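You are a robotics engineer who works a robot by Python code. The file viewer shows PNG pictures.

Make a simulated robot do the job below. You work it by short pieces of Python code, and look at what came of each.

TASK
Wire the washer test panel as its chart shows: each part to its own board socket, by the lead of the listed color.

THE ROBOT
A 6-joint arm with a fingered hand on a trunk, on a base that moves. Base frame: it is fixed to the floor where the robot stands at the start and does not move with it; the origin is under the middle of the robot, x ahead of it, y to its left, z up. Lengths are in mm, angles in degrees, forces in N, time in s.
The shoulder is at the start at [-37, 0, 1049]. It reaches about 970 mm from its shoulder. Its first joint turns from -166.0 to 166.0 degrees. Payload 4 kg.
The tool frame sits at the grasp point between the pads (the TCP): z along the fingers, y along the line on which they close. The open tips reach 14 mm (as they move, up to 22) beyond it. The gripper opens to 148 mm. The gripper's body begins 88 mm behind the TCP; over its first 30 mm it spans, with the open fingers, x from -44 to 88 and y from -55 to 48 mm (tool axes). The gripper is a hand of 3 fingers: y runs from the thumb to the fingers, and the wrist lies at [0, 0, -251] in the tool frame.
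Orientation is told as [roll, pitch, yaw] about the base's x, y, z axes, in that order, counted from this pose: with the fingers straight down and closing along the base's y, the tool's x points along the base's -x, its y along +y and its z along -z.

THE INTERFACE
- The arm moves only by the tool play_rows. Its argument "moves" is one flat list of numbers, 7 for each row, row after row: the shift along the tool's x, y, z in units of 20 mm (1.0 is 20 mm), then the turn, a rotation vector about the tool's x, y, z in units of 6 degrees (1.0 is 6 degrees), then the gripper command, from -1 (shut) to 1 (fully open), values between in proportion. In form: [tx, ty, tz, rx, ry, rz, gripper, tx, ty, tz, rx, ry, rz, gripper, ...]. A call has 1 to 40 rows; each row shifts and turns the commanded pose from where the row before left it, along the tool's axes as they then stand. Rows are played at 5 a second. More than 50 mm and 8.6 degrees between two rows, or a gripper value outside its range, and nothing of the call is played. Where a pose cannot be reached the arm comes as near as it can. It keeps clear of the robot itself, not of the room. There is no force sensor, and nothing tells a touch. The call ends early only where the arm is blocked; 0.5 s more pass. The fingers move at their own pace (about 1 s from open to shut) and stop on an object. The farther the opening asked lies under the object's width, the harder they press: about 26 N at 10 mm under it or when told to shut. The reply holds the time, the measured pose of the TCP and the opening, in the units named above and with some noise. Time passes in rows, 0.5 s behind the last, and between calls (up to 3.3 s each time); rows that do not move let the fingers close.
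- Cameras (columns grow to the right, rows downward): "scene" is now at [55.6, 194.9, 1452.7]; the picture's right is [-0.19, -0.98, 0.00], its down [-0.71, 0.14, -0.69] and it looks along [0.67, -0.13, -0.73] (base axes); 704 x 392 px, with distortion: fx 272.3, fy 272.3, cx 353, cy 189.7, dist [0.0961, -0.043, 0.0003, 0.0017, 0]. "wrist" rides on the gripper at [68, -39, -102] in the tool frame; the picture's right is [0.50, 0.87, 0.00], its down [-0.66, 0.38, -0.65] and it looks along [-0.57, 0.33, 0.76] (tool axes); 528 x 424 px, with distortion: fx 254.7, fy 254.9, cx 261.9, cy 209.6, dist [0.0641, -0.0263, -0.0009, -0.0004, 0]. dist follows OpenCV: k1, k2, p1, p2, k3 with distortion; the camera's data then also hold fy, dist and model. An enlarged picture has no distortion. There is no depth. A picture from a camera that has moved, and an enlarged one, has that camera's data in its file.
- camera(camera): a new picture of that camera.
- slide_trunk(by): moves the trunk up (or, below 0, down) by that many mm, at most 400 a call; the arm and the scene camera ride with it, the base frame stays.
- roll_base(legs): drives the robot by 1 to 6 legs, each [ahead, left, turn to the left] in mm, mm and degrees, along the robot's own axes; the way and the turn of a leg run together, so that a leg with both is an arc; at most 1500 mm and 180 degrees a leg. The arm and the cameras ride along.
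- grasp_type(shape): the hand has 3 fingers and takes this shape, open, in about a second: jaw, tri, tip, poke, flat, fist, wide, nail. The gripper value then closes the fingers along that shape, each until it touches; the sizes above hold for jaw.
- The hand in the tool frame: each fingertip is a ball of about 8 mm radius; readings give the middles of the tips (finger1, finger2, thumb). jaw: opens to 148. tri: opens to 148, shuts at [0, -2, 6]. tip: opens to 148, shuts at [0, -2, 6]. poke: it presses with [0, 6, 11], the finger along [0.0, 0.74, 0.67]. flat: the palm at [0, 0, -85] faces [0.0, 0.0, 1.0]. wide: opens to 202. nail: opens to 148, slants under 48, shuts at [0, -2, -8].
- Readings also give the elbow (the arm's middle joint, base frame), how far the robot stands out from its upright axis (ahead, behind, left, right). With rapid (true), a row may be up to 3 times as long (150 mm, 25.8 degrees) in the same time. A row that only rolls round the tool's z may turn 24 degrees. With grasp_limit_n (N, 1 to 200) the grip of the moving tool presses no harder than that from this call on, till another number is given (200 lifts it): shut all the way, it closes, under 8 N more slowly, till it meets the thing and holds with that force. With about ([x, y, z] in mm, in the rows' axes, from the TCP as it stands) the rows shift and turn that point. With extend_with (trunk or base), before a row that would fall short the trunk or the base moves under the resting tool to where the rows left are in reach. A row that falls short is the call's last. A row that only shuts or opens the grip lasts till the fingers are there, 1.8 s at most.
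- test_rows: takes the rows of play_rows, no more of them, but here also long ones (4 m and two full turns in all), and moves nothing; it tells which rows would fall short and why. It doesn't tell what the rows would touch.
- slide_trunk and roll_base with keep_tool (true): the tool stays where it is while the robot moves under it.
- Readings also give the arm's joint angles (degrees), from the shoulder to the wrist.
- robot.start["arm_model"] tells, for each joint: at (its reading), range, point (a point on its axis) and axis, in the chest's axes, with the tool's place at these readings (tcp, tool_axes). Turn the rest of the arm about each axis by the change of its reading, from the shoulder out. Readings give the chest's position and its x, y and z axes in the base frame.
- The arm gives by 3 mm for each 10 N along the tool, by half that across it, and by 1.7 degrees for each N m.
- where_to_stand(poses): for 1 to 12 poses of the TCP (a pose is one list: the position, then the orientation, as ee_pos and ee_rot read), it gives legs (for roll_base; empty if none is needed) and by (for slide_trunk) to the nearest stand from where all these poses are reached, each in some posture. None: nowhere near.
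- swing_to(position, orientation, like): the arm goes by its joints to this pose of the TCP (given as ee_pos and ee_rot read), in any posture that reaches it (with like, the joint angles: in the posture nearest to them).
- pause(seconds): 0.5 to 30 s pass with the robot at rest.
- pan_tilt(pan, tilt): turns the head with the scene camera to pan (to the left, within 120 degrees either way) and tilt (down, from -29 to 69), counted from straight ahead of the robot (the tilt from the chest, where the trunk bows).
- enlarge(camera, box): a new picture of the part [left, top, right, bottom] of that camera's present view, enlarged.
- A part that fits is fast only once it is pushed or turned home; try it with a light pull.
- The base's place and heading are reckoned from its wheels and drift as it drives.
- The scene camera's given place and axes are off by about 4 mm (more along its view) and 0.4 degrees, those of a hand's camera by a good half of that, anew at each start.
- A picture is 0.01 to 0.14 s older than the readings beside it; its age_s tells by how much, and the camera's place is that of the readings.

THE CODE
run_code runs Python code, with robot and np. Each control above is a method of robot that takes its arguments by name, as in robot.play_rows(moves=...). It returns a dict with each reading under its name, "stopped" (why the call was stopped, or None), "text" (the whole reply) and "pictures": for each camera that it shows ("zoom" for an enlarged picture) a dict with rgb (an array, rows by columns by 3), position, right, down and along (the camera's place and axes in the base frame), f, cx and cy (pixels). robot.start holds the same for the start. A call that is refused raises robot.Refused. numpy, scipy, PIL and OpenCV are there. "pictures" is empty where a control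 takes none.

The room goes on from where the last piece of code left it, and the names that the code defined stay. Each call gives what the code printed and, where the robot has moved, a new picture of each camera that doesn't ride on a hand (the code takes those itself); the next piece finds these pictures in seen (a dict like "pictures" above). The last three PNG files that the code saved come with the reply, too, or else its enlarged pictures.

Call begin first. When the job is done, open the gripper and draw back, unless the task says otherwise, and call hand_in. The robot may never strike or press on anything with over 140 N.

Request:
begin()

```text
The code runs in /workdir/runs/start0.
time_s: 0.0
ee_pos: [314.4, -140.8, 1273.4]
ee_rot: [0.0, -0.1, 0.0]
gripper_width: 148.0
shape: jaw
fingertips: [[71.2, 41.1, 6.4], [-70.7, 41.1, 5.7], [0.0, -81.5, 6.3]]
joint angles: [28.4, -7.8, 0.0, 77.5, 5.0, 101.2, -117.0]
elbow: [17.7, 6.8, 1420.1]
trunk travel left (down, up): [-200.0, 117.0]
robot x, y, heading: [-0.5, -0.9, -0.1]
stands out: [398.0, 309.0, 348.0, 260.0]
chest position: [-66.0, 0.3, 1054.0]
chest axes: [[0.9839, 0.0, -0.1789], [0.0, 1.0, 0.0], [0.1789, 0.0, 0.9839]]
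head pan, tilt: [-10.7, 46.7]
at 0 s; pictures: scene
```

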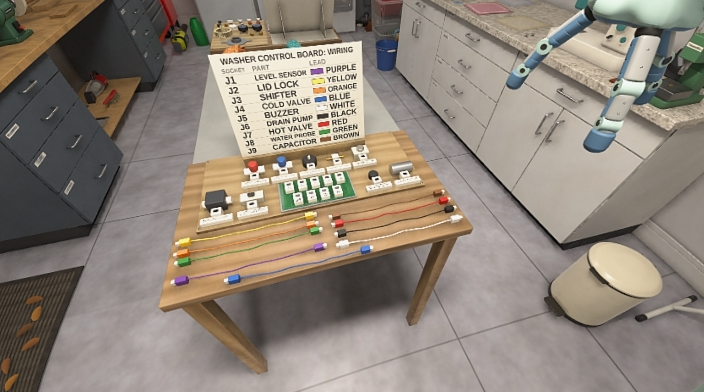

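```python
import pprint
pprint.pprint({k:v for k,v in robot.start.items() if k!='pictures'})
print({k:v for k,v in robot.start['pictures']['scene'].items() if k!='rgb'})
from PIL import Image
def save(p,name): Image.fromarray(p['rgb']).save(name)
r=robot.enlarge(camera='scene',box=[195,35,375,165]); save(r['pictures']['zoom'],'a.png')
print(r['text'])
print({k:v for k,v in r['pictures']['zoom'].items() if k!='rgb'}, r['pictures']['zoom']['rgb'].shape)
r=robot.enlarge(camera='scene',box=[190,135,430,235]); save(r['pictures']['zoom'],'b.png')
r=robot.enlarge(camera='scene',box=[160,170,480,310]); save(r['pictures']['zoom'],'c.png')
```

```text
{'arm_model': {'at': [28.38, -7.84, 0.0, 77.46, 4.96, 101.24, -116.99],
               'axis': [[0.0, 0.0, -1.0],
                        [0.4753, 0.8798, 0.0],
                        [0.0, 0.0, 0.0],
                        [0.4753, 0.8798, 0.0],
                        [0.8247, -0.4455, 0.3484],
                        [0.447, 0.8908, 0.0811],
                        [0.1791, -0.0003, -0.9838]],
               'point': [[30.0, 0.0, -167.5],
                         [30.0, 0.0, 0.0],
                         [16.5, 7.3, 111.3],
                         [18.2, 6.4, 376.1],
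                         [97.7, -36.6, 450.3],
                         [291.6, -141.3, 532.1],
                         [304.1, -141.3, 463.3]],
               'range': [[-164.0, 164.0],
                         [-84.0, 118.0],
                         [0.0, 0.0],
                         [2.0, 147.0],
                         [-164.0, 164.0],
                         [-115.0, 115.0],
                         [-172.0, 172.0]],
               'slides': [False, False, False, False, False, False, False],
               'tcp': [336.4, -141.4, 285.5],
               'tool_axes': [[-0.9838, 0.0005, -0.1791],
                             [0.0005, 1.0, -0.0002],
                             [0.1791, -0.0003, -0.9838]]},
 'chest axes': [[0.9839, 0.0, -0.1789], [0.0, 1.0, 0.0], [0.1789, 0.0, 0.9839]],
 'chest position': [-66.0, 0.3, 1054.0],
 'ee_pos': [314.4, -140.8, 1273.4],
 'ee_rot': [0.0, -0.1, 0.0],
 'elbow': [17.7, 6.8, 1420.1],
 'fingertips': [[71.2, 41.1, 6.4], [-70.7, 41.1, 5.7], [0.0, -81.5, 6.3]],
 'gripper_width': 148.0,
 'head pan, tilt': [-10.7, 46.7],
 'joint angles': [28.4, -7.8, 0.0, 77.5, 5.0, 101.2, -117.0],
 'robot x, y, heading': [-0.5, -0.9, -0.1],
 'shape': 'jaw',
 'stands out': [398.0, 309.0, 348.0, 260.0],
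 'stopped': None,
 'text': 'time_s: 0.0\n'
         'ee_pos: [314.4, -140.8, 1273.4]\n'
         'ee_rot: [0.0, -0.1, 0.0]\n'
         'gripper_width: 148.0\n'
         'shape: jaw\n'
         'fingertips: [[71.2, 41.1, 6.4], [-70.7, 41.1, 5.7], [0.0, -81.5, '
         '6.3]]\n'
         'joint angles: [28.4, -7.8, 0.0, 77.5, 5.0, 101.2, -117.0]\n'
         'elbow: [17.7, 6.8, 1420.1]\n'
         'trunk travel left (down, up): [-200.0, 117.0]\n'
         'robot x, y, heading: [-0.5, -0.9, -0.1]\n'
         'stands out: [398.0, 309.0, 348.0, 260.0]\n'
         'chest position: [-66.0, 0.3, 1054.0]\n'
         'chest axes: [[0.9839, 0.0, -0.1789], [0.0, 1.0, 0.0], [0.1789, 0.0, '
         '0.9839]]\n'
         'head pan, tilt: [-10.7, 46.7]',
 'time_s': 0.0,
 'trunk travel left (down, up)': [-200.0, 117.0]}
{'position': array([  55.6,  194.9, 1452.7]), 'right': array([-0.1862, -0.9825,  0.    ]), 'down': array([-0.7146,  0.1354, -0.6863]), 'along': array([ 0.6743, -0.1278, -0.7273]), 'f': 272.3, 'cx': 353.0, 'cy': 189.7, 'fy': 272.3, 'dist': array([ 0.0961, -0.043 ,  0.0003,  0.0017,  0.    ]), 'model': 'radial', 'age_s': 0.035}
3.08 times; it has an f, cx and cy of its own
{'position': array([  55.6,  194.9, 1452.7]), 'right': array([-0.1862, -0.9825,  0.    ]), 'down': array([-0.7146,  0.1354, -0.6863]), 'along': array([ 0.6743, -0.1278, -0.7273]), 'f': 839.4, 'cx': 555.9, 'cy': 464.8, 'age_s': 0.035} (390, 704, 3)
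at 0 s; pictures: a.png, b.png, c.png
```

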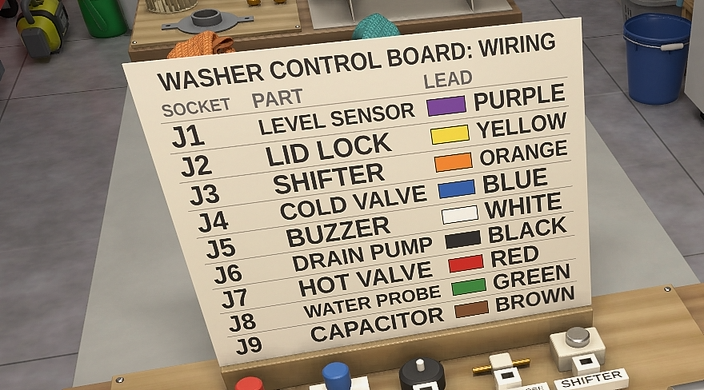

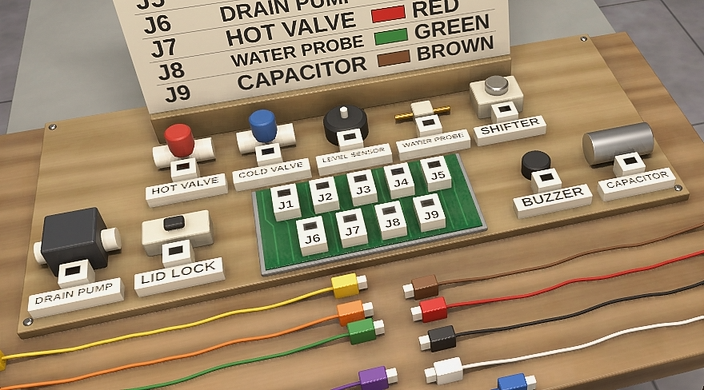

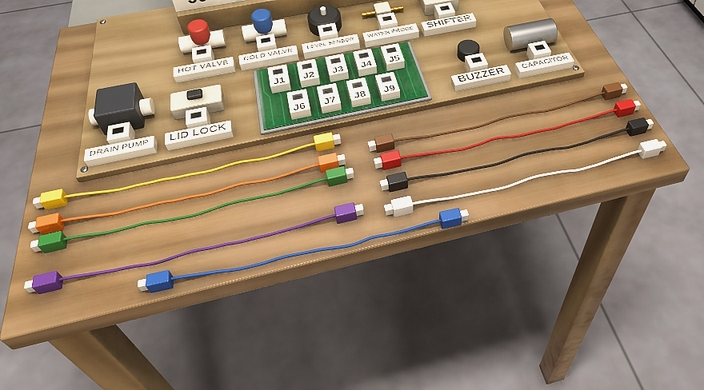

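```python
r=robot.enlarge(camera='scene',box=[270,160,370,215]); save(r['pictures']['zoom'],'a.png'); print(r['text'])
r=robot.enlarge(camera='scene',box=[285,203,385,258]); save(r['pictures']['zoom'],'b.png')
r=robot.camera(camera='wrist'); save(r['pictures']['wrist'],'c.png'); print(r['text'])
print({k:v for k,v in r['pictures']['wrist'].items() if k!='rgb'})
```

```text
7.08 times; it has an f, cx and cy of its own
taken
{'position': array([ 246.7, -180.5, 1376.4]), 'right': array([-0.5001,  0.866 , -0.0009]), 'down': array([0.655 , 0.3789, 0.6539]), 'along': array([ 0.5666,  0.3264, -0.7566]), 'f': 254.7, 'cx': 261.9, 'cy': 209.6, 'fy': 254.9, 'dist': array([ 0.0641, -0.0263, -0.0009, -0.0004,  0.    ]), 'model': 'radial', 'age_s': 0.048}
at 0 s; pictures: a.png, b.png, c.png
```

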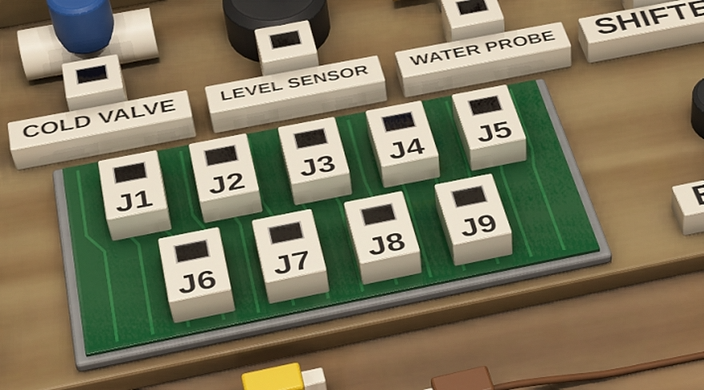

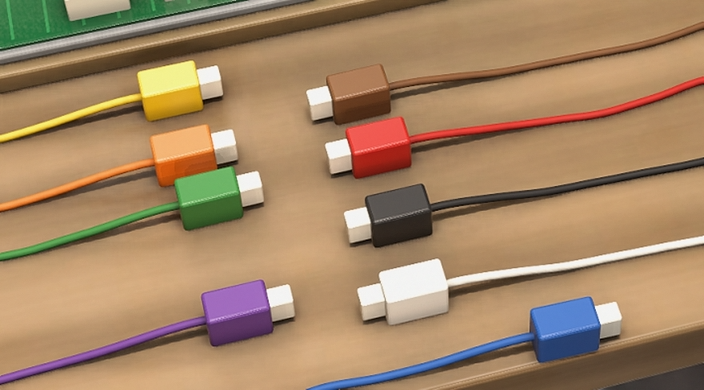

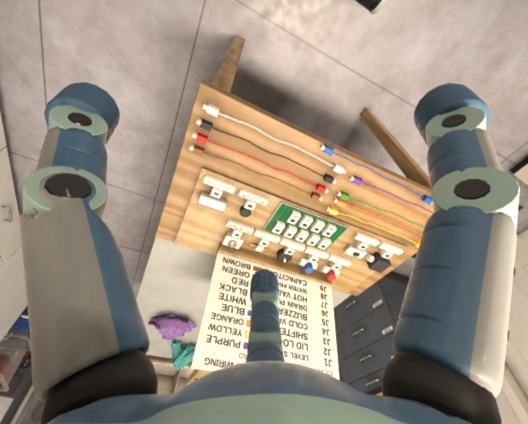

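```python
import cv2
from scipy.spatial.transform import Rotation as Rot
from scipy.optimize import least_squares
np.set_printoptions(precision=2,suppress=True,linewidth=150)
def Kof(p): return np.array([[p['f'],0,p['cx']],[0,p.get('fy',p['f']),p['cy']],[0,0,1.]])
def Rof(p): return np.array([p['right'],p['down'],p['along']],float)
def ray(p,uv):
    d=p.get('dist',None)
    n=cv2.undistortPoints(np.array([[uv]],float),Kof(p),None if d is None else np.array(d,float))[0,0]
    v=Rof(p).T@np.array([n[0],n[1],1.]); return np.array(p['position'],float),v/np.linalg.norm(v)
def onz(p,uv,z):
    o,v=ray(p,uv); return o+v*(z-o[2])/v[2]
def proj(p,X):
    X=np.atleast_2d(np.array(X,float)); c=(X-np.array(p['position']))@Rof(p).T
    d=p.get('dist',None)
    uv,_=cv2.projectPoints(c,np.zeros(3),np.zeros(3),Kof(p),np.zeros(5) if d is None else np.array(d,float))
    return uv[:,0,:]
def tri(obs):
    A=np.zeros((3,3));b=np.zeros(3)
    rs=[ray(p,uv) for p,uv in obs]
    for o,v in rs:
        M=np.eye(3)-np.outer(v,v);A+=M;b+=M@o
    X=np.linalg.solve(A,b)
    return X,[np.linalg.norm(np.cross(X-o,v)) for o,v in rs]
S0=robot.start['pictures']['scene']; W0=r['pictures']['wrist']
for n,a,b in [('FR corner',(473,229),(201,81)),('white R',(457,218),(212,110)),('blueR',(366,249),(329,150)),('blueL',(234,279),(427,200)),('hot',(253,164),(331,277))]:
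    print(n,tri([(S0,a),(W0,b)]))
```

```text
FR corner (array([ 432.16, -213.4 ,  821.4 ]), [np.float64(0.7581813102019428), np.float64(0.7581813102019196)])
white R (array([ 462.55, -174.26,  843.39]), [np.float64(1.0666744127312844), np.float64(1.0666744127311334)])
blueR (array([413.6 ,  93.64, 839.94]), [np.float64(0.7646700467778189), np.float64(0.7646700467776808)])
blueL (array([400.43, 415.05, 835.11]), [np.float64(2.427521833334739), np.float64(2.4275218333347643)])
hot (array([763.84, 384.53, 873.49]), [np.float64(1.2877255690507974), np.float64(1.2877255690507263)])
at 0 s; pictures: none, as the robot has not moved
```

```python
def ortho(p,z,x0,x1,y0,y1,s=1.0,grid=50):
    # image: up = +x, left = +y
    xs=np.arange(x1,x0,-1/s); ys=np.arange(y1,y0,-1/s)
    X,Y=np.meshgrid(xs,ys,indexing='ij')
    P=np.stack([X.ravel(),Y.ravel(),np.full(X.size,z)],1)
    c=(P-np.array(p['position']))@Rof(p).T
    a=c[:,0]/c[:,2];b=c[:,1]/c[:,2]
    d=p.get('dist',None)
    if d is not None:
        r2=a*a+b*b;k=1+d[0]*r2+d[1]*r2*r2
        a,b=a*k+2*d[2]*a*b+d[3]*(r2+2*a*a), b*k+d[2]*(r2+2*b*b)+2*d[3]*a*b
    u=(a*p['f']+p['cx']).reshape(X.shape).astype(np.float32); v=(b*p.get('fy',p['f'])+p['cy']).reshape(X.shape).astype(np.float32)
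    u[c[:,2].reshape(X.shape)<=0]=-100
    im=cv2.remap(p['rgb'],u,v,cv2.INTER_CUBIC)
    if grid:
        for x in np.arange(np.ceil(x0/grid)*grid,x1,grid):
            r_=int(round((x1-x)*s)); cv2.line(im,(0,r_),(12,r_),(0,255,255),1); cv2.putText(im,str(int(x)),(14,r_+4),0,0.4,(0,255,255),1)
        for y in np.arange(np.ceil(y0/grid)*grid,y1,grid):
            c_=int(round((y1-y)*s)); cv2.line(im,(c_,0),(c_,12),(0,255,255),1); cv2.putText(im,str(int(y)),(c_-12,24),0,0.4,(0,255,255),1)
    return im
Z=robot.enlarge(camera='scene',box=[150,120,480,315])['pictures']['zoom']
Image.fromarray(ortho(Z,835,330,900,-260,620,1.4)).save('a.png')
```

```text
at 0 s; pictures: a.png
```

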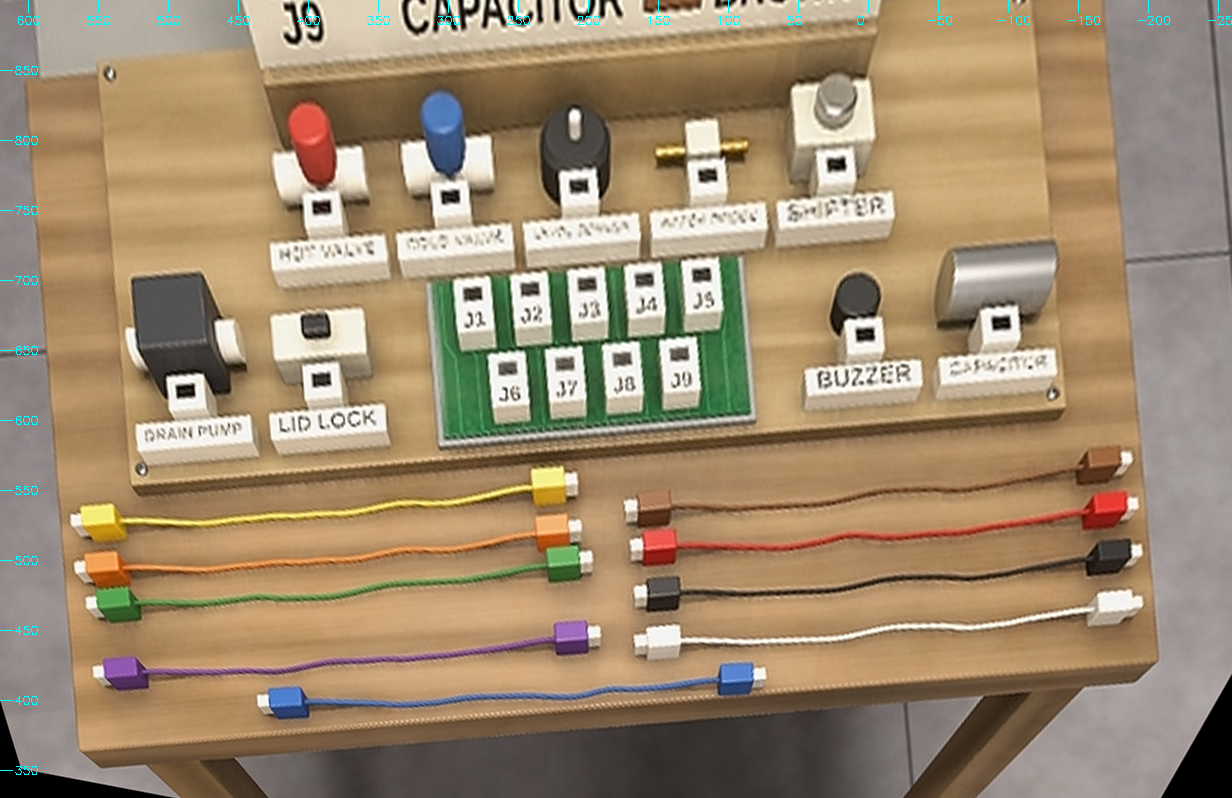

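```python
R0=np.diag([-1.,1,-1])
def rpy2R(rpy): return Rot.from_euler('xyz',rpy,degrees=True).as_matrix()@R0
def R2rpy(R): return Rot.from_matrix(R@R0.T).as_euler('xyz',degrees=True)
ST={'r':robot.start,'g':1.0}
def upd(r):
    if 'ee_pos' in r: ST['r']=r
    if r.get('stopped'): print('STOPPED:',r['stopped'])
    return r
def pose():
    r=ST['r']; return np.array(r['ee_pos'],float), rpy2R(r['ee_rot'])
def gv(w): return float(np.clip(w/74.-1,-1,1))
def grip(w,n=1,**kw):
    ST['g']=gv(w); return upd(robot.play_rows(moves=[0,0,0,0,0,0,ST['g']]*n,**kw))
r=upd(robot.pan_tilt(pan=-48,tilt=20))
print(r['text'])
ims=[]
for w in [148,100,60,40,30,20,10,0]:
    r=grip(w,2); print(w,r['gripper_width'],r['fingertips'],r['time_s'],list(r['pictures']))
    if w in (148,40,20): ims.append(robot.camera(camera='scene')['pictures']['scene']['rgb'])
Image.fromarray(np.vstack(ims)).save('a.png')
print(r['text'])
```

```text
time_s: 1.4
ee_pos: [314.4, -140.8, 1273.4]
ee_rot: [0.0, -0.1, 0.0]
gripper_width: 148.0
shape: jaw
fingertips: [[71.2, 41.1, 6.4], [-70.7, 41.1, 5.7], [0.0, -81.5, 6.3]]
joint angles: [28.4, -7.8, 0.0, 77.5, 5.0, 101.2, -117.0]
elbow: [17.7, 6.8, 1420.1]
trunk travel left (down, up): [-200.0, 117.0]
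robot x, y, heading: [-0.5, -0.9, -0.1]
stands out: [398.0, 309.0, 369.0, 260.0]
chest position: [-66.0, 0.3, 1054.0]
chest axes: [[0.9839, 0.0, -0.1789], [0.0, 1.0, 0.0], [0.1789, 0.0, 0.9839]]
head pan, tilt: [-48.0, 20.0]
148 148.0 [[71.2, 41.1, 6.4], [-70.7, 41.1, 5.7], [0.0, -81.5, 6.3]] 1.9 []
100 99.7 [[51.7, 29.7, 5.9], [-51.7, 28.7, 5.2], [0.2, -58.3, 6.5]] 3.7 []
60 59.4 [[32.6, 17.6, 5.3], [-32.0, 18.0, 6.2], [-0.4, -38.0, 5.9]] 5.2 []
40 39.4 [[23.2, 14.4, 6.8], [-23.2, 13.7, 6.1], [0.4, -28.6, 5.9]] 6.5 []
30 28.5 [[19.9, 11.8, 6.7], [-20.4, 11.6, 6.4], [-0.1, -23.2, 6.0]] 7.7 []
20 19.3 [[14.5, 9.4, 5.8], [-15.0, 9.2, 5.8], [0.3, -17.9, 6.3]] 9.2 []
10 10.7 [[7.5, 4.0, 3.7], [-8.2, 4.0, 3.9], [0.9, -10.8, 5.1]] 10.2 []
0 0.0 [[4.9, 3.7, 5.9], [-4.9, 2.9, 6.3], [0.4, -6.6, 5.0]] 11.3 []
time_s: 11.3
ee_pos: [314.4, -140.8, 1273.4]
ee_rot: [0.0, -0.1, 0.0]
gripper_width: 0.0
shape: jaw
fingertips: [[4.9, 3.7, 5.9], [-4.9, 2.9, 6.3], [0.4, -6.6, 5.0]]
joint angles: [28.4, -7.8, 0.0, 77.5, 5.0, 101.2, -117.0]
elbow: [17.7, 6.8, 1420.1]
joints allow a turn about the tool's z of: [290.0, -50.0]
trunk travel left (down, up): [-200.0, 117.0]
robot x, y, heading: [-0.5, -0.9, -0.1]
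stands out: [368.0, 309.0, 369.0, 260.0]
chest position: [-66.0, 0.3, 1054.0]
chest axes: [[0.9839, 0.0, -0.1789], [0.0, 1.0, 0.0], [0.1789, 0.0, 0.9839]]
head pan, tilt: [-48.0, 20.0]
at 11 s; pictures: scene, a.png
```

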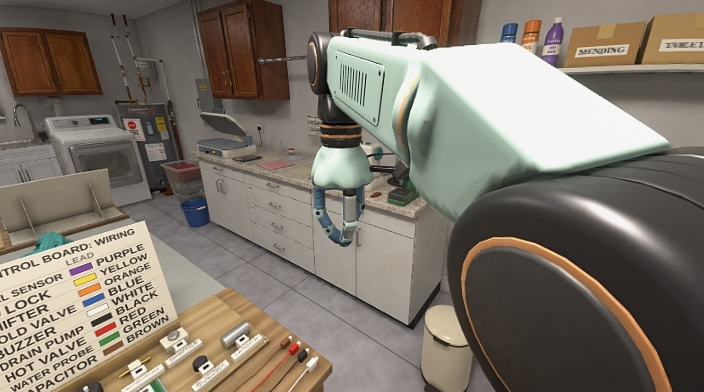

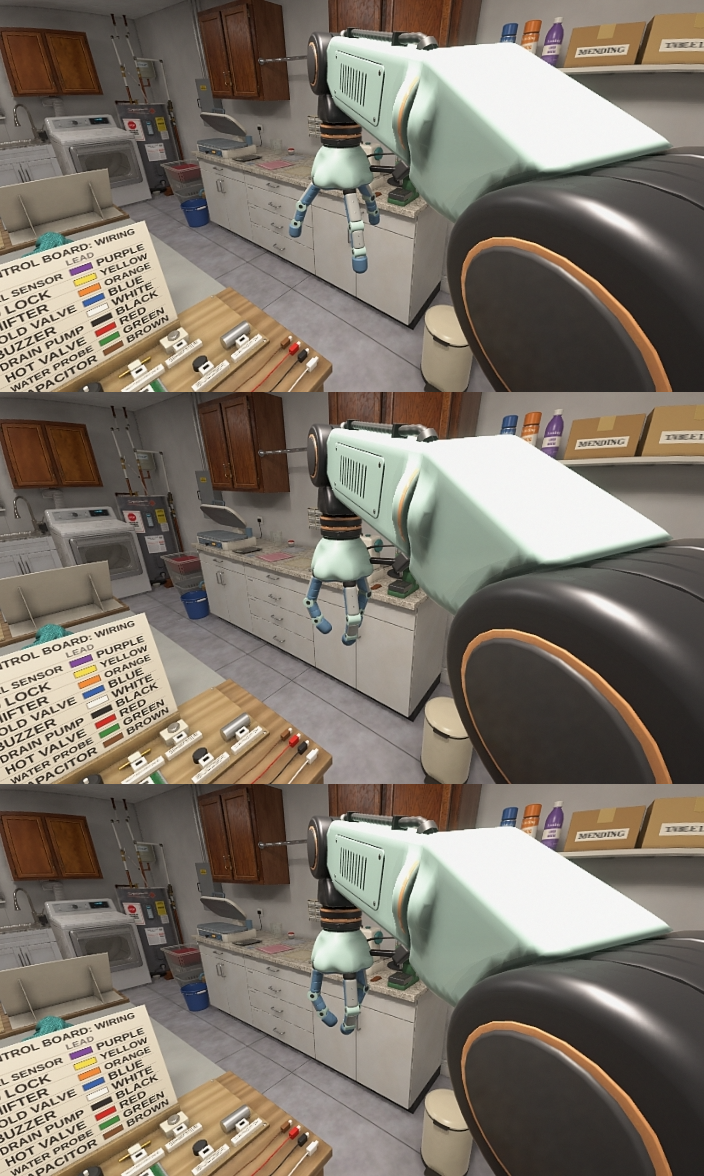

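```python
rows=[]
for sh in ['tip','tri','nail','poke','jaw']:
    r=upd(robot.grasp_type(shape=sh)); print(sh,r['gripper_width'],r['fingertips'])
    ims=[]
    for w in ([60,40,30,20,10,0] if sh!='poke' else [148,0]):
        r=grip(w,4); print('  ',w,r['gripper_width'],r['fingertips'])
        if w in (30,148,0):
            z=robot.enlarge(camera='scene',box=[280,140,400,270])['pictures']['zoom']['rgb']
            ims.append(z[:,170:530]); ims.append(cv2.resize(robot.camera(camera='wrist')['pictures']['wrist']['rgb'],(486,390)))
    rows.append(np.hstack(ims))
Image.fromarray(np.vstack(rows[:3])).save('a.png')
Image.fromarray(np.vstack(rows[3:])).save('b.png')
```

```text
tip 137.4 [[63.9, 37.1, 8.6], [-64.0, 36.7, 8.7], [0.1, -75.0, 8.3]]
   60 59.2 [[32.9, 19.2, 5.9], [-32.9, 18.2, 6.0], [0.9, -37.7, 6.0]]
   40 40.6 [[24.2, 13.6, 4.9], [-23.9, 14.3, 4.4], [0.0, -27.9, 6.4]]
   30 29.1 [[20.4, 11.0, 6.3], [-19.8, 12.2, 5.4], [-0.1, -23.3, 6.3]]
   20 20.8 [[15.1, 9.4, 5.1], [-15.0, 9.3, 6.5], [0.3, -18.4, 6.0]]
   10 10.9 [[11.3, 5.3, 5.4], [-10.8, 5.6, 4.8], [0.5, -13.0, 6.3]]
   0 0.1 [[5.4, 4.0, 5.7], [-5.7, 4.1, 6.4], [-0.3, -3.7, 6.0]]
tri 138.9 [[64.0, 37.4, 8.6], [-64.5, 36.9, 9.9], [0.3, -78.7, 7.9]]
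   60 60.6 [[32.9, 19.3, 6.4], [-32.2, 19.0, 5.7], [-0.2, -37.9, 6.2]]
   40 39.6 [[24.0, 13.6, 6.0], [-24.1, 14.0, 7.1], [-0.6, -27.6, 5.6]]
   30 30.7 [[20.0, 11.5, 6.0], [-19.9, 12.0, 6.2], [-0.7, -22.3, 5.5]]
   20 18.9 [[15.9, 9.9, 5.7], [-15.9, 9.4, 5.9], [0.0, -17.8, 5.9]]
   10 9.1 [[10.3, 5.5, 5.8], [-9.7, 5.0, 6.0], [0.1, -12.4, 6.1]]
   0 0.0 [[4.9, 2.5, 6.1], [-4.6, 2.8, 5.5], [0.1, -6.4, 5.2]]
nail 140.4 [[66.7, 38.2, 7.9], [-66.5, 38.1, 7.6], [-0.7, -78.5, 7.8]]
   60 58.8 [[32.9, 19.2, -1.0], [-33.2, 18.5, -0.9], [0.2, -36.9, -0.2]]
   40 39.6 [[23.7, 13.8, -9.5], [-23.7, 14.0, -8.1], [0.4, -27.7, -7.2]]
   30 29.2 [[19.9, 12.0, -8.0], [-20.6, 11.9, -8.1], [0.3, -24.6, -7.7]]
   20 18.8 [[15.1, 8.5, -7.9], [-15.7, 9.8, -8.1], [0.0, -17.9, -8.4]]
   10 9.6 [[10.7, 5.9, -8.2], [-10.8, 7.4, -8.2], [0.1, -13.4, -8.4]]
   0 0.0 [[5.5, 3.6, -9.3], [-5.5, 2.6, -9.2], [0.4, -5.0, -9.4]]
poke 0.0 [[14.4, 8.9, -29.9], [-14.6, 8.2, -29.8], [0.1, 5.2, 4.5]]
   148 0.0 [[16.9, 8.9, -31.2], [-17.8, 8.6, -32.1], [-0.7, -0.1, 5.8]]
   0 0.0 [[16.9, 8.9, -31.2], [-17.8, 8.6, -32.1], [-0.7, -0.1, 5.8]]
jaw 145.5 [[66.5, 39.1, 7.3], [-67.2, 38.8, 7.2], [0.1, -76.8, 7.4]]
   60 60.1 [[31.6, 19.5, 5.2], [-32.8, 19.0, 6.4], [0.1, -38.4, 6.1]]
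   40 40.0 [[24.0, 14.0, 5.6], [-24.1, 14.0, 6.3], [0.7, -27.9, 6.0]]
   30 30.3 [[19.9, 11.8, 6.7], [-20.2, 11.3, 6.1], [0.2, -22.4, 6.2]]
   20 21.1 [[15.3, 8.1, 6.8], [-14.9, 8.6, 5.7], [-0.6, -18.0, 6.3]]
   10 9.3 [[11.3, 5.8, 6.6], [-11.2, 6.3, 6.6], [-0.2, -12.6, 6.3]]
   0 0.0 [[4.8, 3.7, 6.2], [-5.8, 2.9, 5.2], [0.3, -4.9, 5.4]]
at 59 s; pictures: scene, a.png, b.png
```

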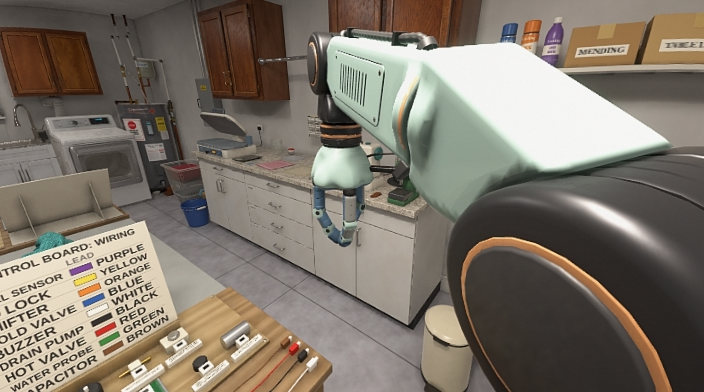

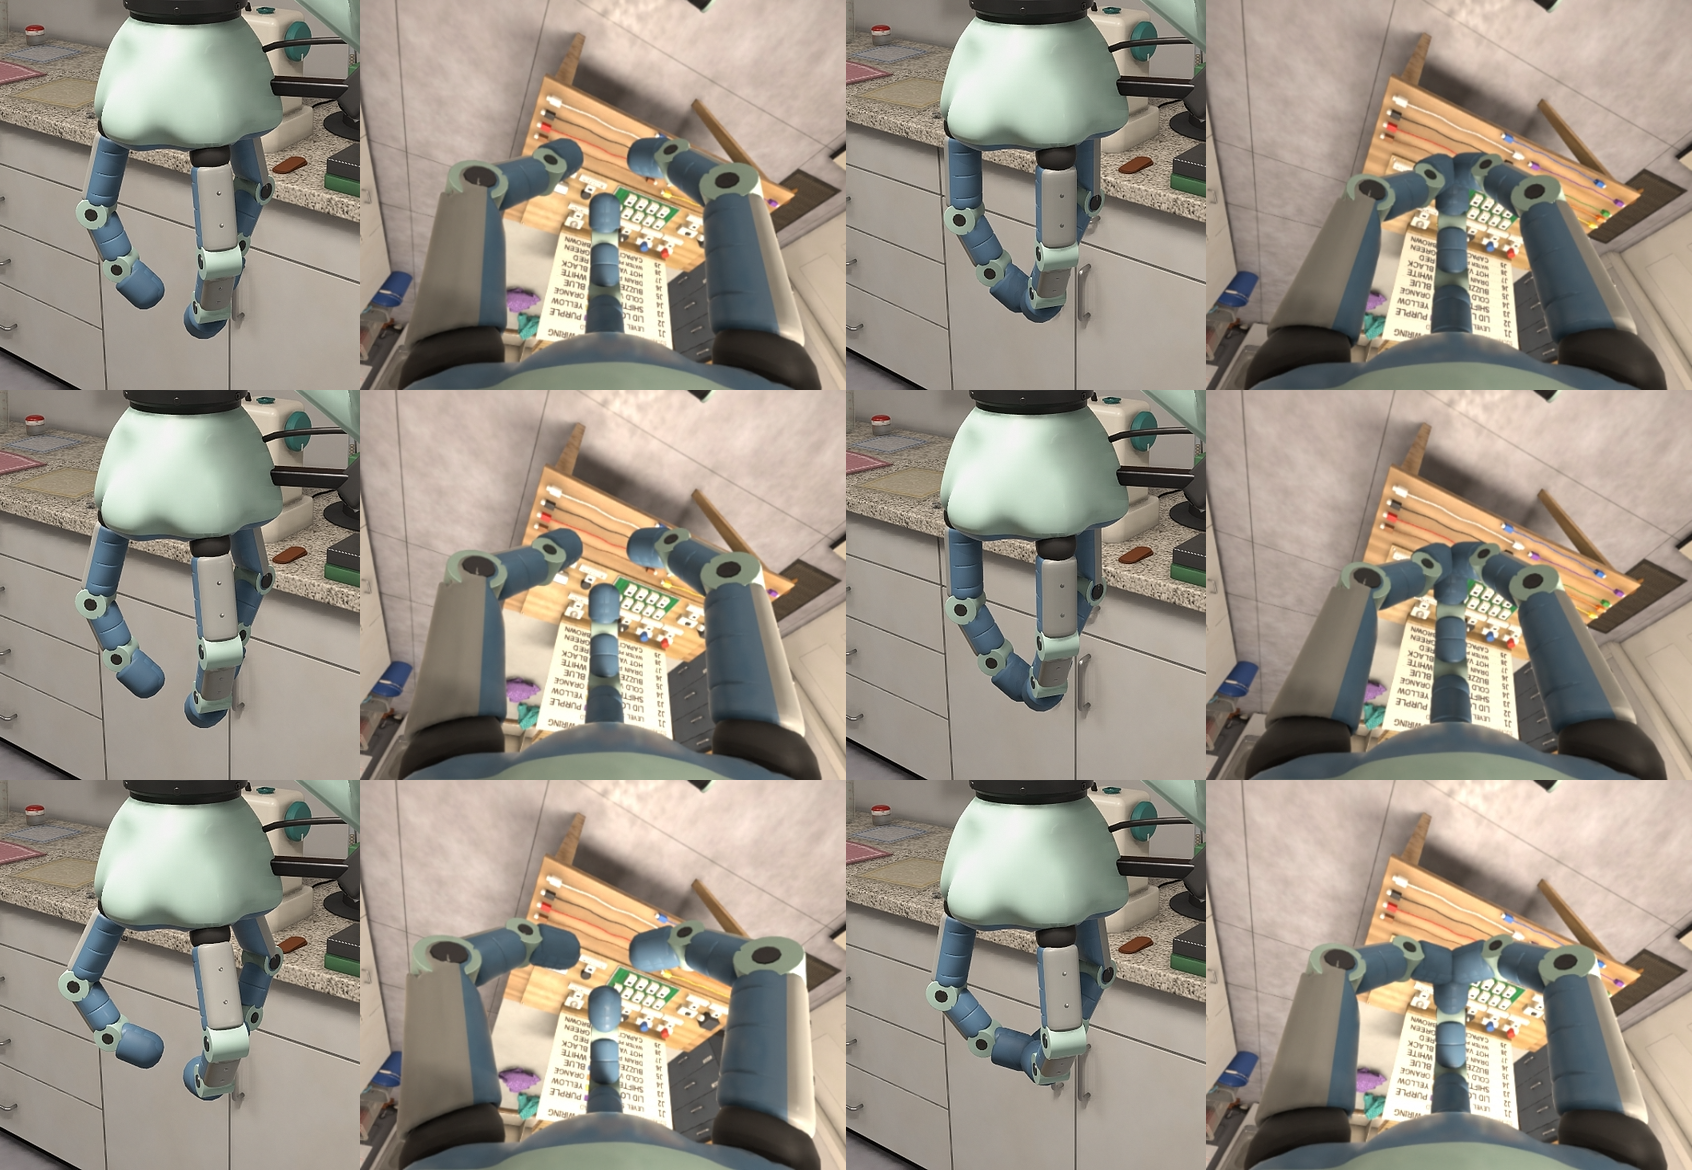

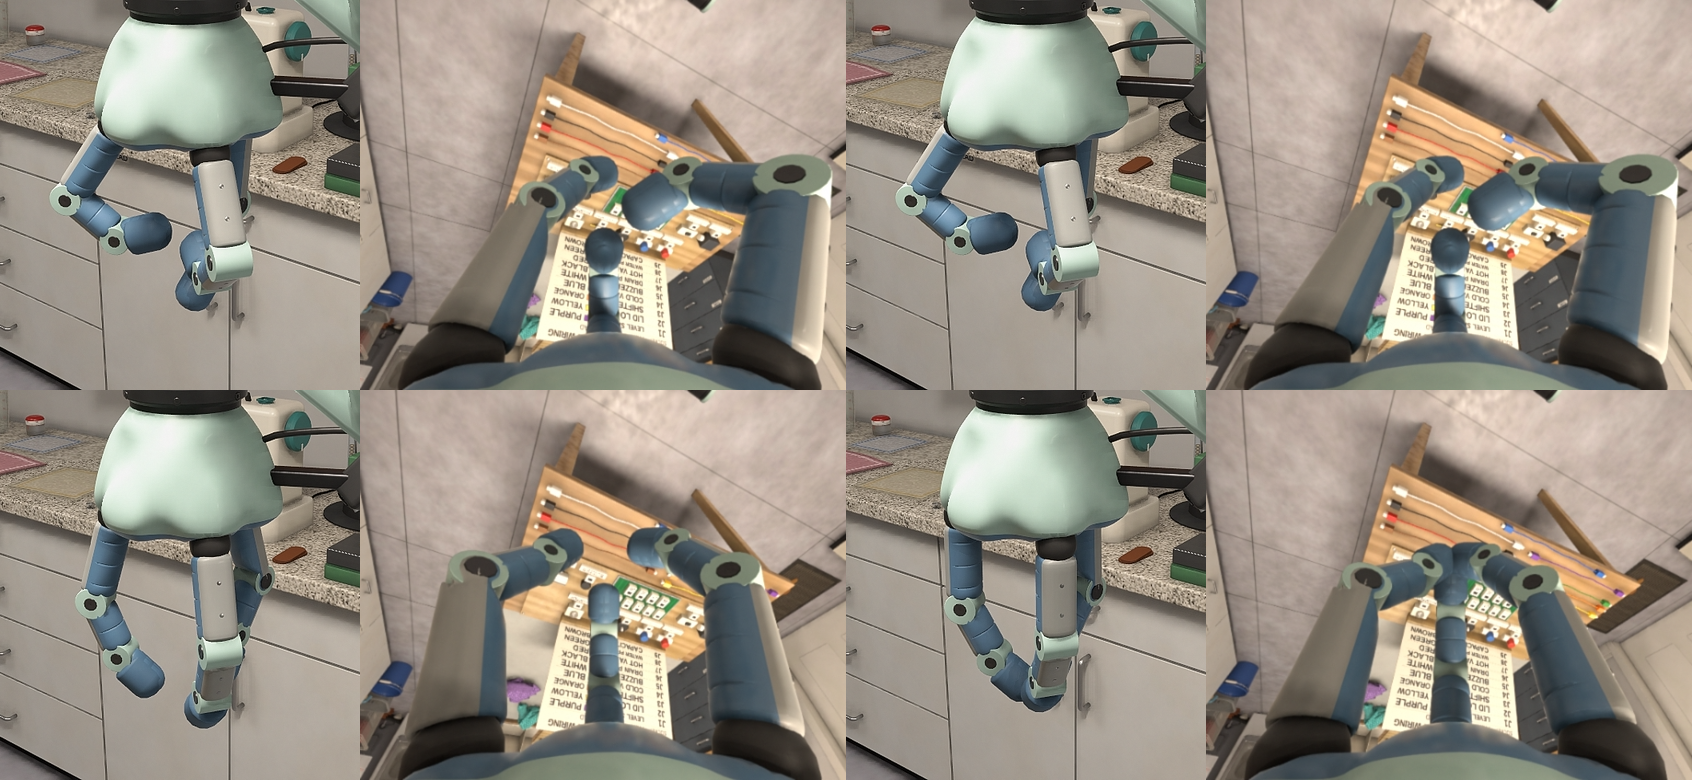

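```python
def mkrows(p0,Ra,p1,Rb,g,step=25.,astep=6.,n=None):
    rv=Rot.from_matrix(Ra.T@Rb).as_rotvec(); ang=np.degrees(np.linalg.norm(rv))
    d=np.array(p1,float)-p0
    if n is None: n=max(1,int(np.ceil(max(np.linalg.norm(d)/step,ang/astep)-1e-9)))
    rows=[];Rc=Ra.copy(); dR=Rot.from_rotvec(rv/n).as_matrix()
    for i in range(n):
        rows.append(list(Rc.T@d/n/20.)+list(np.degrees(rv/n)/6.)+[g]); Rc=Rc@dR
    return rows
def sync():
    ST['cp'],ST['cR']=pose()
sync()
def play(rows,**kw):
    r=None
    for i in range(0,len(rows),40):
        r=upd(robot.play_rows(moves=[float(x) for row in rows[i:i+40] for x in row],**kw))
        if r.get('stopped'): break
    return r
def path(wps,step=25.,astep=6.,w=None,test=False,quiet=False,**kw):
    g=ST['g'] if w is None else gv(w)
    p,R=ST['cp'],ST['cR']; rows=[]
    for q,Q in wps:
        if Q is None: Q=R
        q=np.array(p if q is None else q,float)
        rows+=mkrows(p,R,q,Q,g,step,astep); p,R=q,Q
    if test:
        return robot.test_rows(moves=[float(x) for row in rows[:40] for x in row])['text']
    ST['g']=g
    r=play(rows,**kw); ST['cp'],ST['cR']=p,R
    mp,mR=pose(); e=mp-p; ea=np.degrees(Rot.from_matrix(mR@R.T).as_rotvec())
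    if not quiet or r.get('stopped'): print('at',mp,'err',e,ea,'w',r['gripper_width'],'q',r['joint angles'])
    if r.get('stopped'): print(r['text']); sync(); raise RuntimeError('stopped')
    return r
def go(p=None,R=None,**kw): return path([(p,R)],**kw)
def cam(c='wrist'): return robot.camera(camera=c)['pictures'][c]
def zoom(c,box): return robot.enlarge(camera=c,box=[int(round(b)) for b in box])['pictures']['zoom']
def Rz(a): return Rot.from_euler('z',a,degrees=True).as_matrix()
def Rx(a): return Rot.from_euler('x',a,degrees=True).as_matrix()
def Ry(a): return Rot.from_euler('y',a,degrees=True).as_matrix()
grip(148)
path([(None,rpy2R([0,0,-110])),(None,rpy2R([0,0,-215]))],astep=8)
save(cam(),'a.png')
r=upd(robot.pan_tilt(pan=-20,tilt=69)); print(r['text'])
```

```text
at [ 314.8 -140.8 1273.4] err [0.4 0.  0. ] [-0.27  0.31 -0.1 ] w 148.0 q [28.1, -7.7, 0.0, 77.3, 4.6, 101.4, 98.4]
time_s: 67.7
ee_pos: [314.7, -140.7, 1273.4]
ee_rot: [0.4, -0.1, 144.9]
gripper_width: 148.0
shape: jaw
fingertips: [[71.6, 41.4, 5.8], [-71.0, 41.1, 5.8], [0.0, -82.5, 6.3]]
joint angles: [28.1, -7.7, 0.0, 77.3, 4.6, 101.4, 98.4]
elbow: [19.1, 8.5, 1418.8]
trunk travel left (down, up): [-200.0, 117.0]
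robot x, y, heading: [-0.5, -0.9, -0.1]
stands out: [425.0, 309.0, 346.0, 260.0]
chest position: [-66.0, 0.3, 1054.0]
chest axes: [[0.9839, 0.0, -0.1789], [0.0, 1.0, 0.0], [0.1789, 0.0, 0.9839]]
head pan, tilt: [-20.1, 68.7]
at 68 s; pictures: scene, a.png
```

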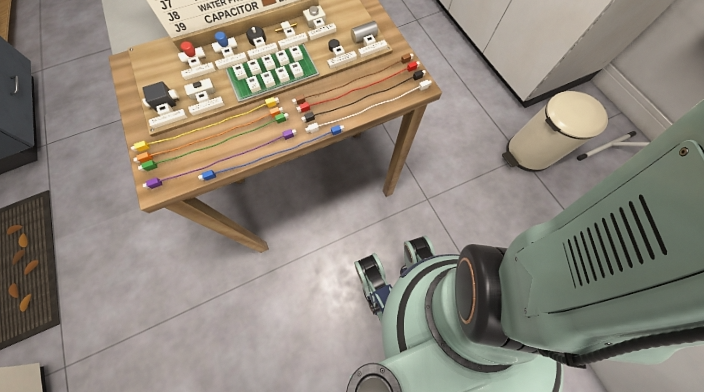

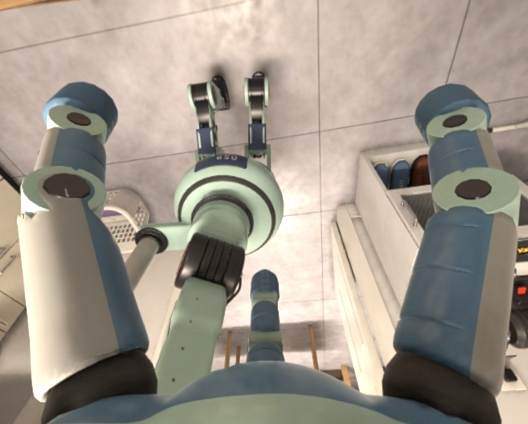

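```python
go(None,rpy2R([0,0,-100]),astep=8)
r=upd(robot.roll_base(legs=[[0,150,0],[172,0,4.8]])); print(r['text'])
r=upd(robot.pan_tilt(pan=-22,tilt=58)); sync()
```

```text
at [ 314.5 -141.3 1273.5] err [ 0.1 -0.5  0.1] [ 0.05  0.3  -0.  ] w 148.0 q [28.3, -7.6, 0.0, 77.2, 4.8, 101.6, -17.0]
time_s: 74.4
ee_pos: [498.8, 41.4, 1273.9]
ee_rot: [-0.1, -0.1, -95.2]
gripper_width: 148.0
shape: jaw
fingertips: [[71.6, 41.4, 5.8], [-71.0, 41.1, 5.8], [0.0, -82.5, 6.3]]
joint angles: [28.3, -7.8, 0.0, 77.5, 4.9, 101.2, -16.9]
elbow: [188.3, 164.2, 1420.3]
trunk travel left (down, up): [-200.0, 117.0]
robot x, y, heading: [172.6, 156.1, 5.2]
stands out: [380.0, 308.0, 345.0, 260.0]
chest position: [105.4, 151.4, 1054.4]
chest axes: [[0.9801, 0.0856, -0.1793], [-0.0869, 0.9962, 0.0001], [0.1786, 0.0155, 0.9838]]
head pan, tilt: [-20.1, 68.7]
at 76 s; pictures: scene
```

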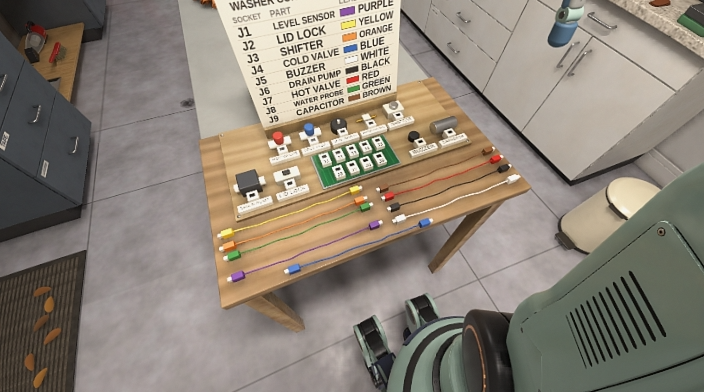

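```python
go([560,195,1020],rpy2R([0,0,-25]))
W1=cam(); save(W1,'a.png')
Z1=zoom('wrist',[150,60,380,245]); save(Z1,'b.png'); print(Z1['rgb'].shape,Z1['f'])
print(ST['r']['text'])
```

```text
at [ 558.3  195.7 1020.9] err [-1.7  0.7  0.9] [-0.18 -0.14 -0.2 ] w 148.0 q [-1.0, 0.3, 0.0, 109.1, -0.5, 60.1, -58.6]
(425, 528, 3) 592.1
time_s: 78.7
ee_pos: [558.3, 195.7, 1020.9]
ee_rot: [-0.1, -0.2, -25.2]
gripper_width: 148.0
shape: jaw
fingertips: [[71.6, 41.4, 5.8], [-71.0, 41.1, 5.8], [0.0, -82.5, 6.3]]
joint angles: [-1.0, 0.3, 0.0, 109.1, -0.5, 60.1, -58.6]
elbow: [243.8, 163.4, 1410.6]
joints allow a turn about the tool's z of: [230.0, -110.0]
trunk travel left (down, up): [-200.0, 117.0]
robot x, y, heading: [170.1, 156.3, 5.0]
stands out: [480.0, 309.0, 351.0, 260.0]
chest position: [105.5, 151.4, 1054.4]
chest axes: [[0.9801, 0.0857, -0.1788], [-0.0871, 0.9962, 0.0001], [0.1782, 0.0155, 0.9839]]
head pan, tilt: [-21.9, 58.1]
at 79 s; pictures: scene, a.png, b.png
```

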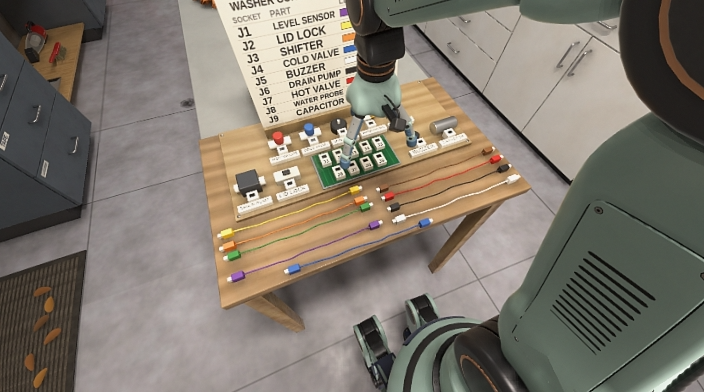

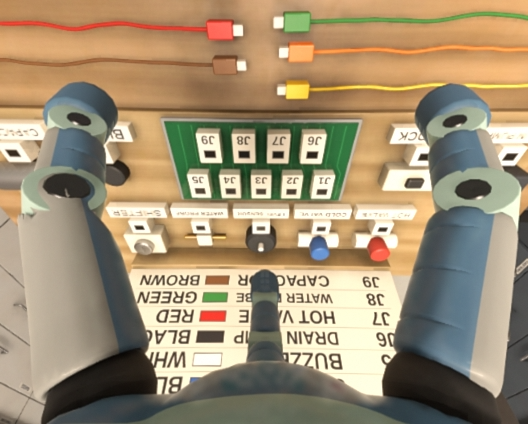

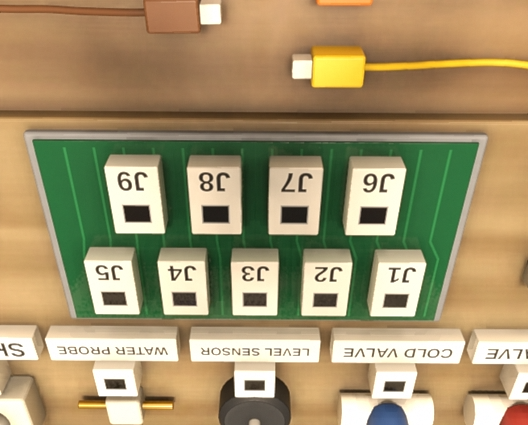

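```python
upd(robot.pan_tilt(pan=-22,tilt=40)); S1=cam('scene'); save(S1,'a.png')
upd(robot.pan_tilt(pan=-22,tilt=58))
def zoom_at(c,X,half,base=None):
    p=base or cam(c); uv=proj(p,X)[0]; H,W=p['rgb'].shape[:2]
    hw=half; hh=half*H/W
    u=np.clip(uv[0],hw,W-hw); v=np.clip(uv[1],hh,H-hh)
    z=zoom(c,[u-hw,v-hh,u+hw,v+hh]); z['tp'],z['tR']=pose(); return z
BC=np.array([655,197,862.])
views=[]
for yaw,pos in [(-25,[580,195,980]),(-25,[620,230,970]),(-85,[630,260,980]),(-115,[650,260,980]),(35,[610,140,980]),(65,[640,130,980])]:
    go(pos,rpy2R([0,0,yaw]),astep=8)
    robot.pause(seconds=0.5)
    views.append(zoom_at('wrist',BC,130))
Image.fromarray(np.vstack([np.hstack([cv2.resize(v['rgb'],(528,424)) for v in views[i:i+3]]) for i in (0,3)])).save('b.png')
```

```text
at [581.1 195.7 980.6] err [1.1 0.7 0.6] [-0.18 -0.14 -0.3 ] w 148.0 q [-0.6, 5.8, 0.0, 108.6, -0.4, 55.1, -58.9]
at [620.6 229.8 971.2] err [ 0.6 -0.2  1.2] [-0.18 -0.14 -0.3 ] w 148.0 q [-4.6, 12.6, 0.0, 100.4, -1.3, 56.6, -54.6]
at [629.2 260.5 979.4] err [-0.8  0.5 -0.6] [-0.11  0.09 -0.2 ] w 148.0 q [-8.0, 14.2, 0.0, 96.1, -1.8, 59.5, 8.9]
at [651.3 260.8 979.8] err [ 1.3  0.8 -0.2] [-0.05  0.13 -0.2 ] w 148.0 q [-7.4, 17.1, 0.0, 91.4, -1.5, 61.5, 38.2]
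at [610.1 138.7 978.8] err [ 0.1 -1.3 -1.2] [-0.11  0.16 -0.2 ] w 148.0 q [7.1, 9.9, 0.0, 102.8, 1.4, 57.1, -127.5]
at [641.2 129.6 981.1] err [ 1.2 -0.4  1.1] [-0.22 -0.01  0.  ] w 148.0 q [8.1, 13.9, 0.0, 96.4, 1.4, 59.3, -158.7]
at 95 s; pictures: scene, a.png, b.png
```

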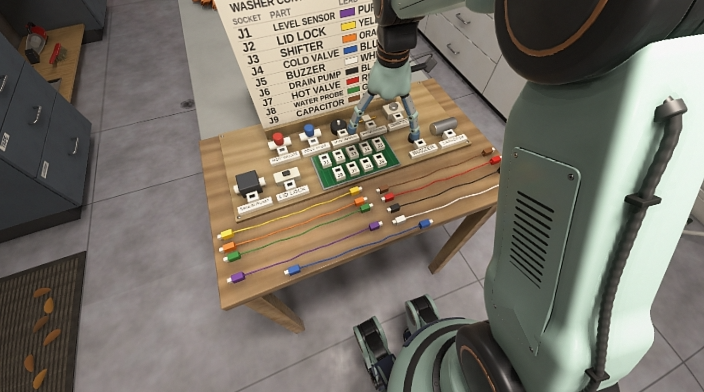

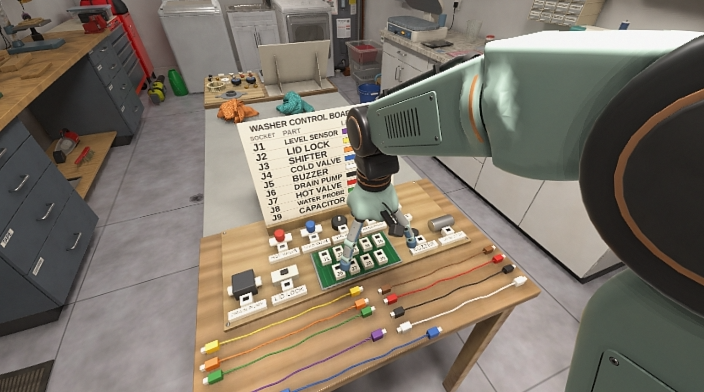

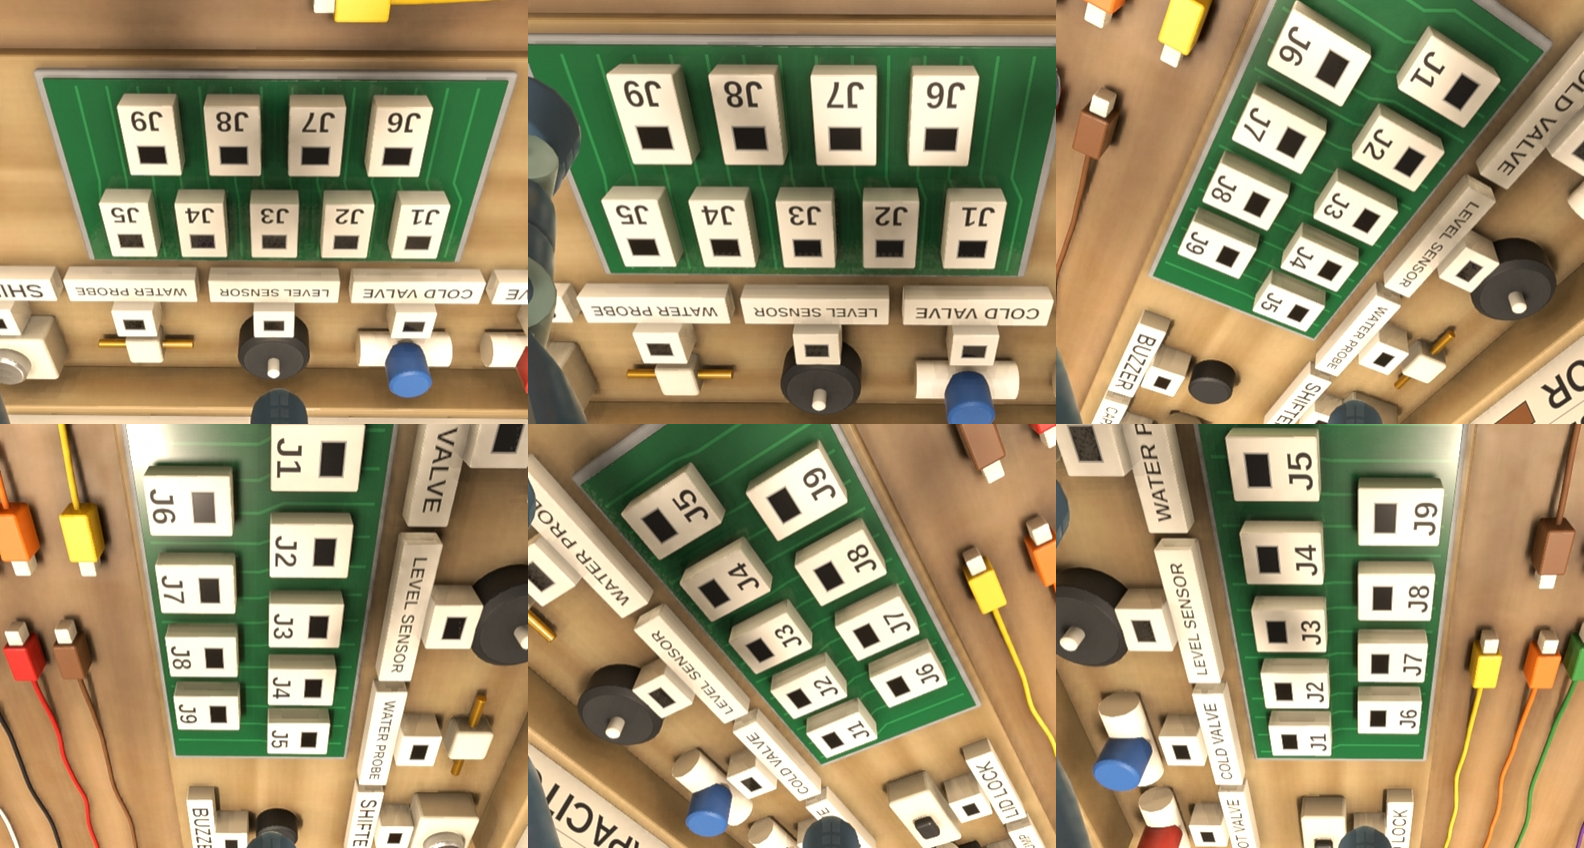

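```python
print('chart TL',tri([(S0,(208,57)),(S1,(234.5,121.5))]), 'BL',tri([(S0,(242,158)),(S1,(267,226))]))
from scipy.ndimage import map_coordinates
def refine_quad(gray,q,L=3.0):
    q=np.array(q,float)
    for it in range(2):
        lines=[];c=q.mean(0)
        for i in range(4):
            a,b=q[i],q[(i+1)%4]; d=(b-a)/np.linalg.norm(b-a); n=np.array([-d[1],d[0]])
            if n@(a-c)<0:n=-n
            ts=np.linspace(0.22,0.78,9); ss=np.linspace(-L,L,25); pts=[]
            for t in ts:
                P=a+(b-a)*t; xy=P[None]+ss[:,None]*n
                v=map_coordinates(gray,[xy[:,1],xy[:,0]],order=1,mode='nearest'); g=np.maximum(np.gradient(v),0)**2
                pts.append(P+n*(g@ss)/max(g.sum(),1e-9))
            pts=np.array(pts); m=pts.mean(0); u,s,vt=np.linalg.svd(pts-m); nn=vt[1]; lines.append((nn,nn@m))
        q=np.array([np.linalg.solve(np.array([lines[i-1][0],lines[i][0]]),np.array([lines[i-1][1],lines[i][1]])) for i in range(4)])
    return q
def dark_quads(p,amin=120):
    g=p['rgb'].astype(float).mean(2); out=[]
    m=(g<125).astype(np.uint8)
    cs,_=cv2.findContours(m,cv2.RETR_LIST,cv2.CHAIN_APPROX_NONE)
    for c in cs:
        A=cv2.contourArea(c)
        if A<amin or A>40000: continue
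        ap=cv2.approxPolyDP(c,0.045*cv2.arcLength(c,True),True)
        if len(ap)!=4 or A/max(cv2.contourArea(cv2.convexHull(c)),1)<0.9: continue
        q=ap[:,0,:].astype(float); cc=q.mean(0)
        if g[int(cc[1]),int(cc[0])]>125: continue
        ring=cc+(q-cc)*1.35
        if map_coordinates(g,[ring[:,1],ring[:,0]],order=1).min()<135: continue
        try: out.append(refine_quad(g,q))
        except Exception as e: pass
    return out
views.append(Z1)
for i,v in enumerate(views):
    qs=dark_quads(v); v['qs']=qs
    print(i,[tuple(np.round(onz(v,q.mean(0),858)[:2],1).tolist()) for q in qs])
```

```text
chart TL (array([ 916.44,  437.68, 1141.94]), [np.float64(3.5860274975255257), np.float64(3.586027497525365)]) BL (array([798.9 , 419.01, 874.13]), [np.float64(1.352368947390053), np.float64(1.3523689473902718)])
0 [(738.1, 297.6), (745.0, 210.0), (751.7, 122.6), (671.7, 282.3), (674.8, 243.3), (677.8, 204.4), (681.0, 165.6), (684.0, 126.8), (620.8, 258.5), (623.9, 219.5), (627.0, 180.6), (630.1, 141.8)]
1 [(737.3, 297.4), (744.3, 210.0), (751.1, 122.8), (671.1, 282.2), (677.4, 204.5), (674.3, 243.3), (680.5, 165.7), (683.6, 126.9), (620.3, 258.5), (623.4, 219.6), (626.5, 180.8), (629.7, 142.0)]
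2 [(754.1, 121.1), (686.2, 125.6), (747.3, 208.5), (683.1, 164.3), (632.2, 140.8), (680.0, 203.1), (629.1, 179.5), (676.9, 242.0), (625.9, 218.4), (673.9, 280.9), (622.8, 257.1)]
3 [(783.3, 107.6), (756.0, 118.4), (687.8, 123.1), (633.5, 138.4), (684.7, 162.1), (630.4, 177.4), (749.0, 206.2), (681.6, 201.0), (627.3, 216.3), (678.4, 240.0), (675.3, 279.0)]
4 [(645.9, 390.3), (735.9, 294.3), (669.8, 279.5), (672.8, 240.5), (742.9, 206.8), (618.8, 256.0), (676.0, 201.6), (621.9, 217.0), (679.0, 162.7), (625.0, 178.0), (682.1, 123.8), (628.2, 139.1)]
5 [(736.0, 292.8), (669.9, 277.9), (619.0, 254.6), (673.0, 239.1), (622.1, 215.8), (676.1, 200.4), (743.1, 205.6), (625.1, 176.9), (679.2, 161.6), (628.3, 138.0), (682.3, 122.7)]
6 [(738.6, 296.5), (745.2, 208.6), (751.7, 121.0), (672.2, 281.4), (675.0, 242.3), (678.0, 203.3), (681.0, 164.3), (684.0, 125.4), (620.9, 257.7), (623.9, 218.6), (627.0, 179.6), (630.0, 140.6)]
at 95 s; pictures: none, as the robot has not moved
```

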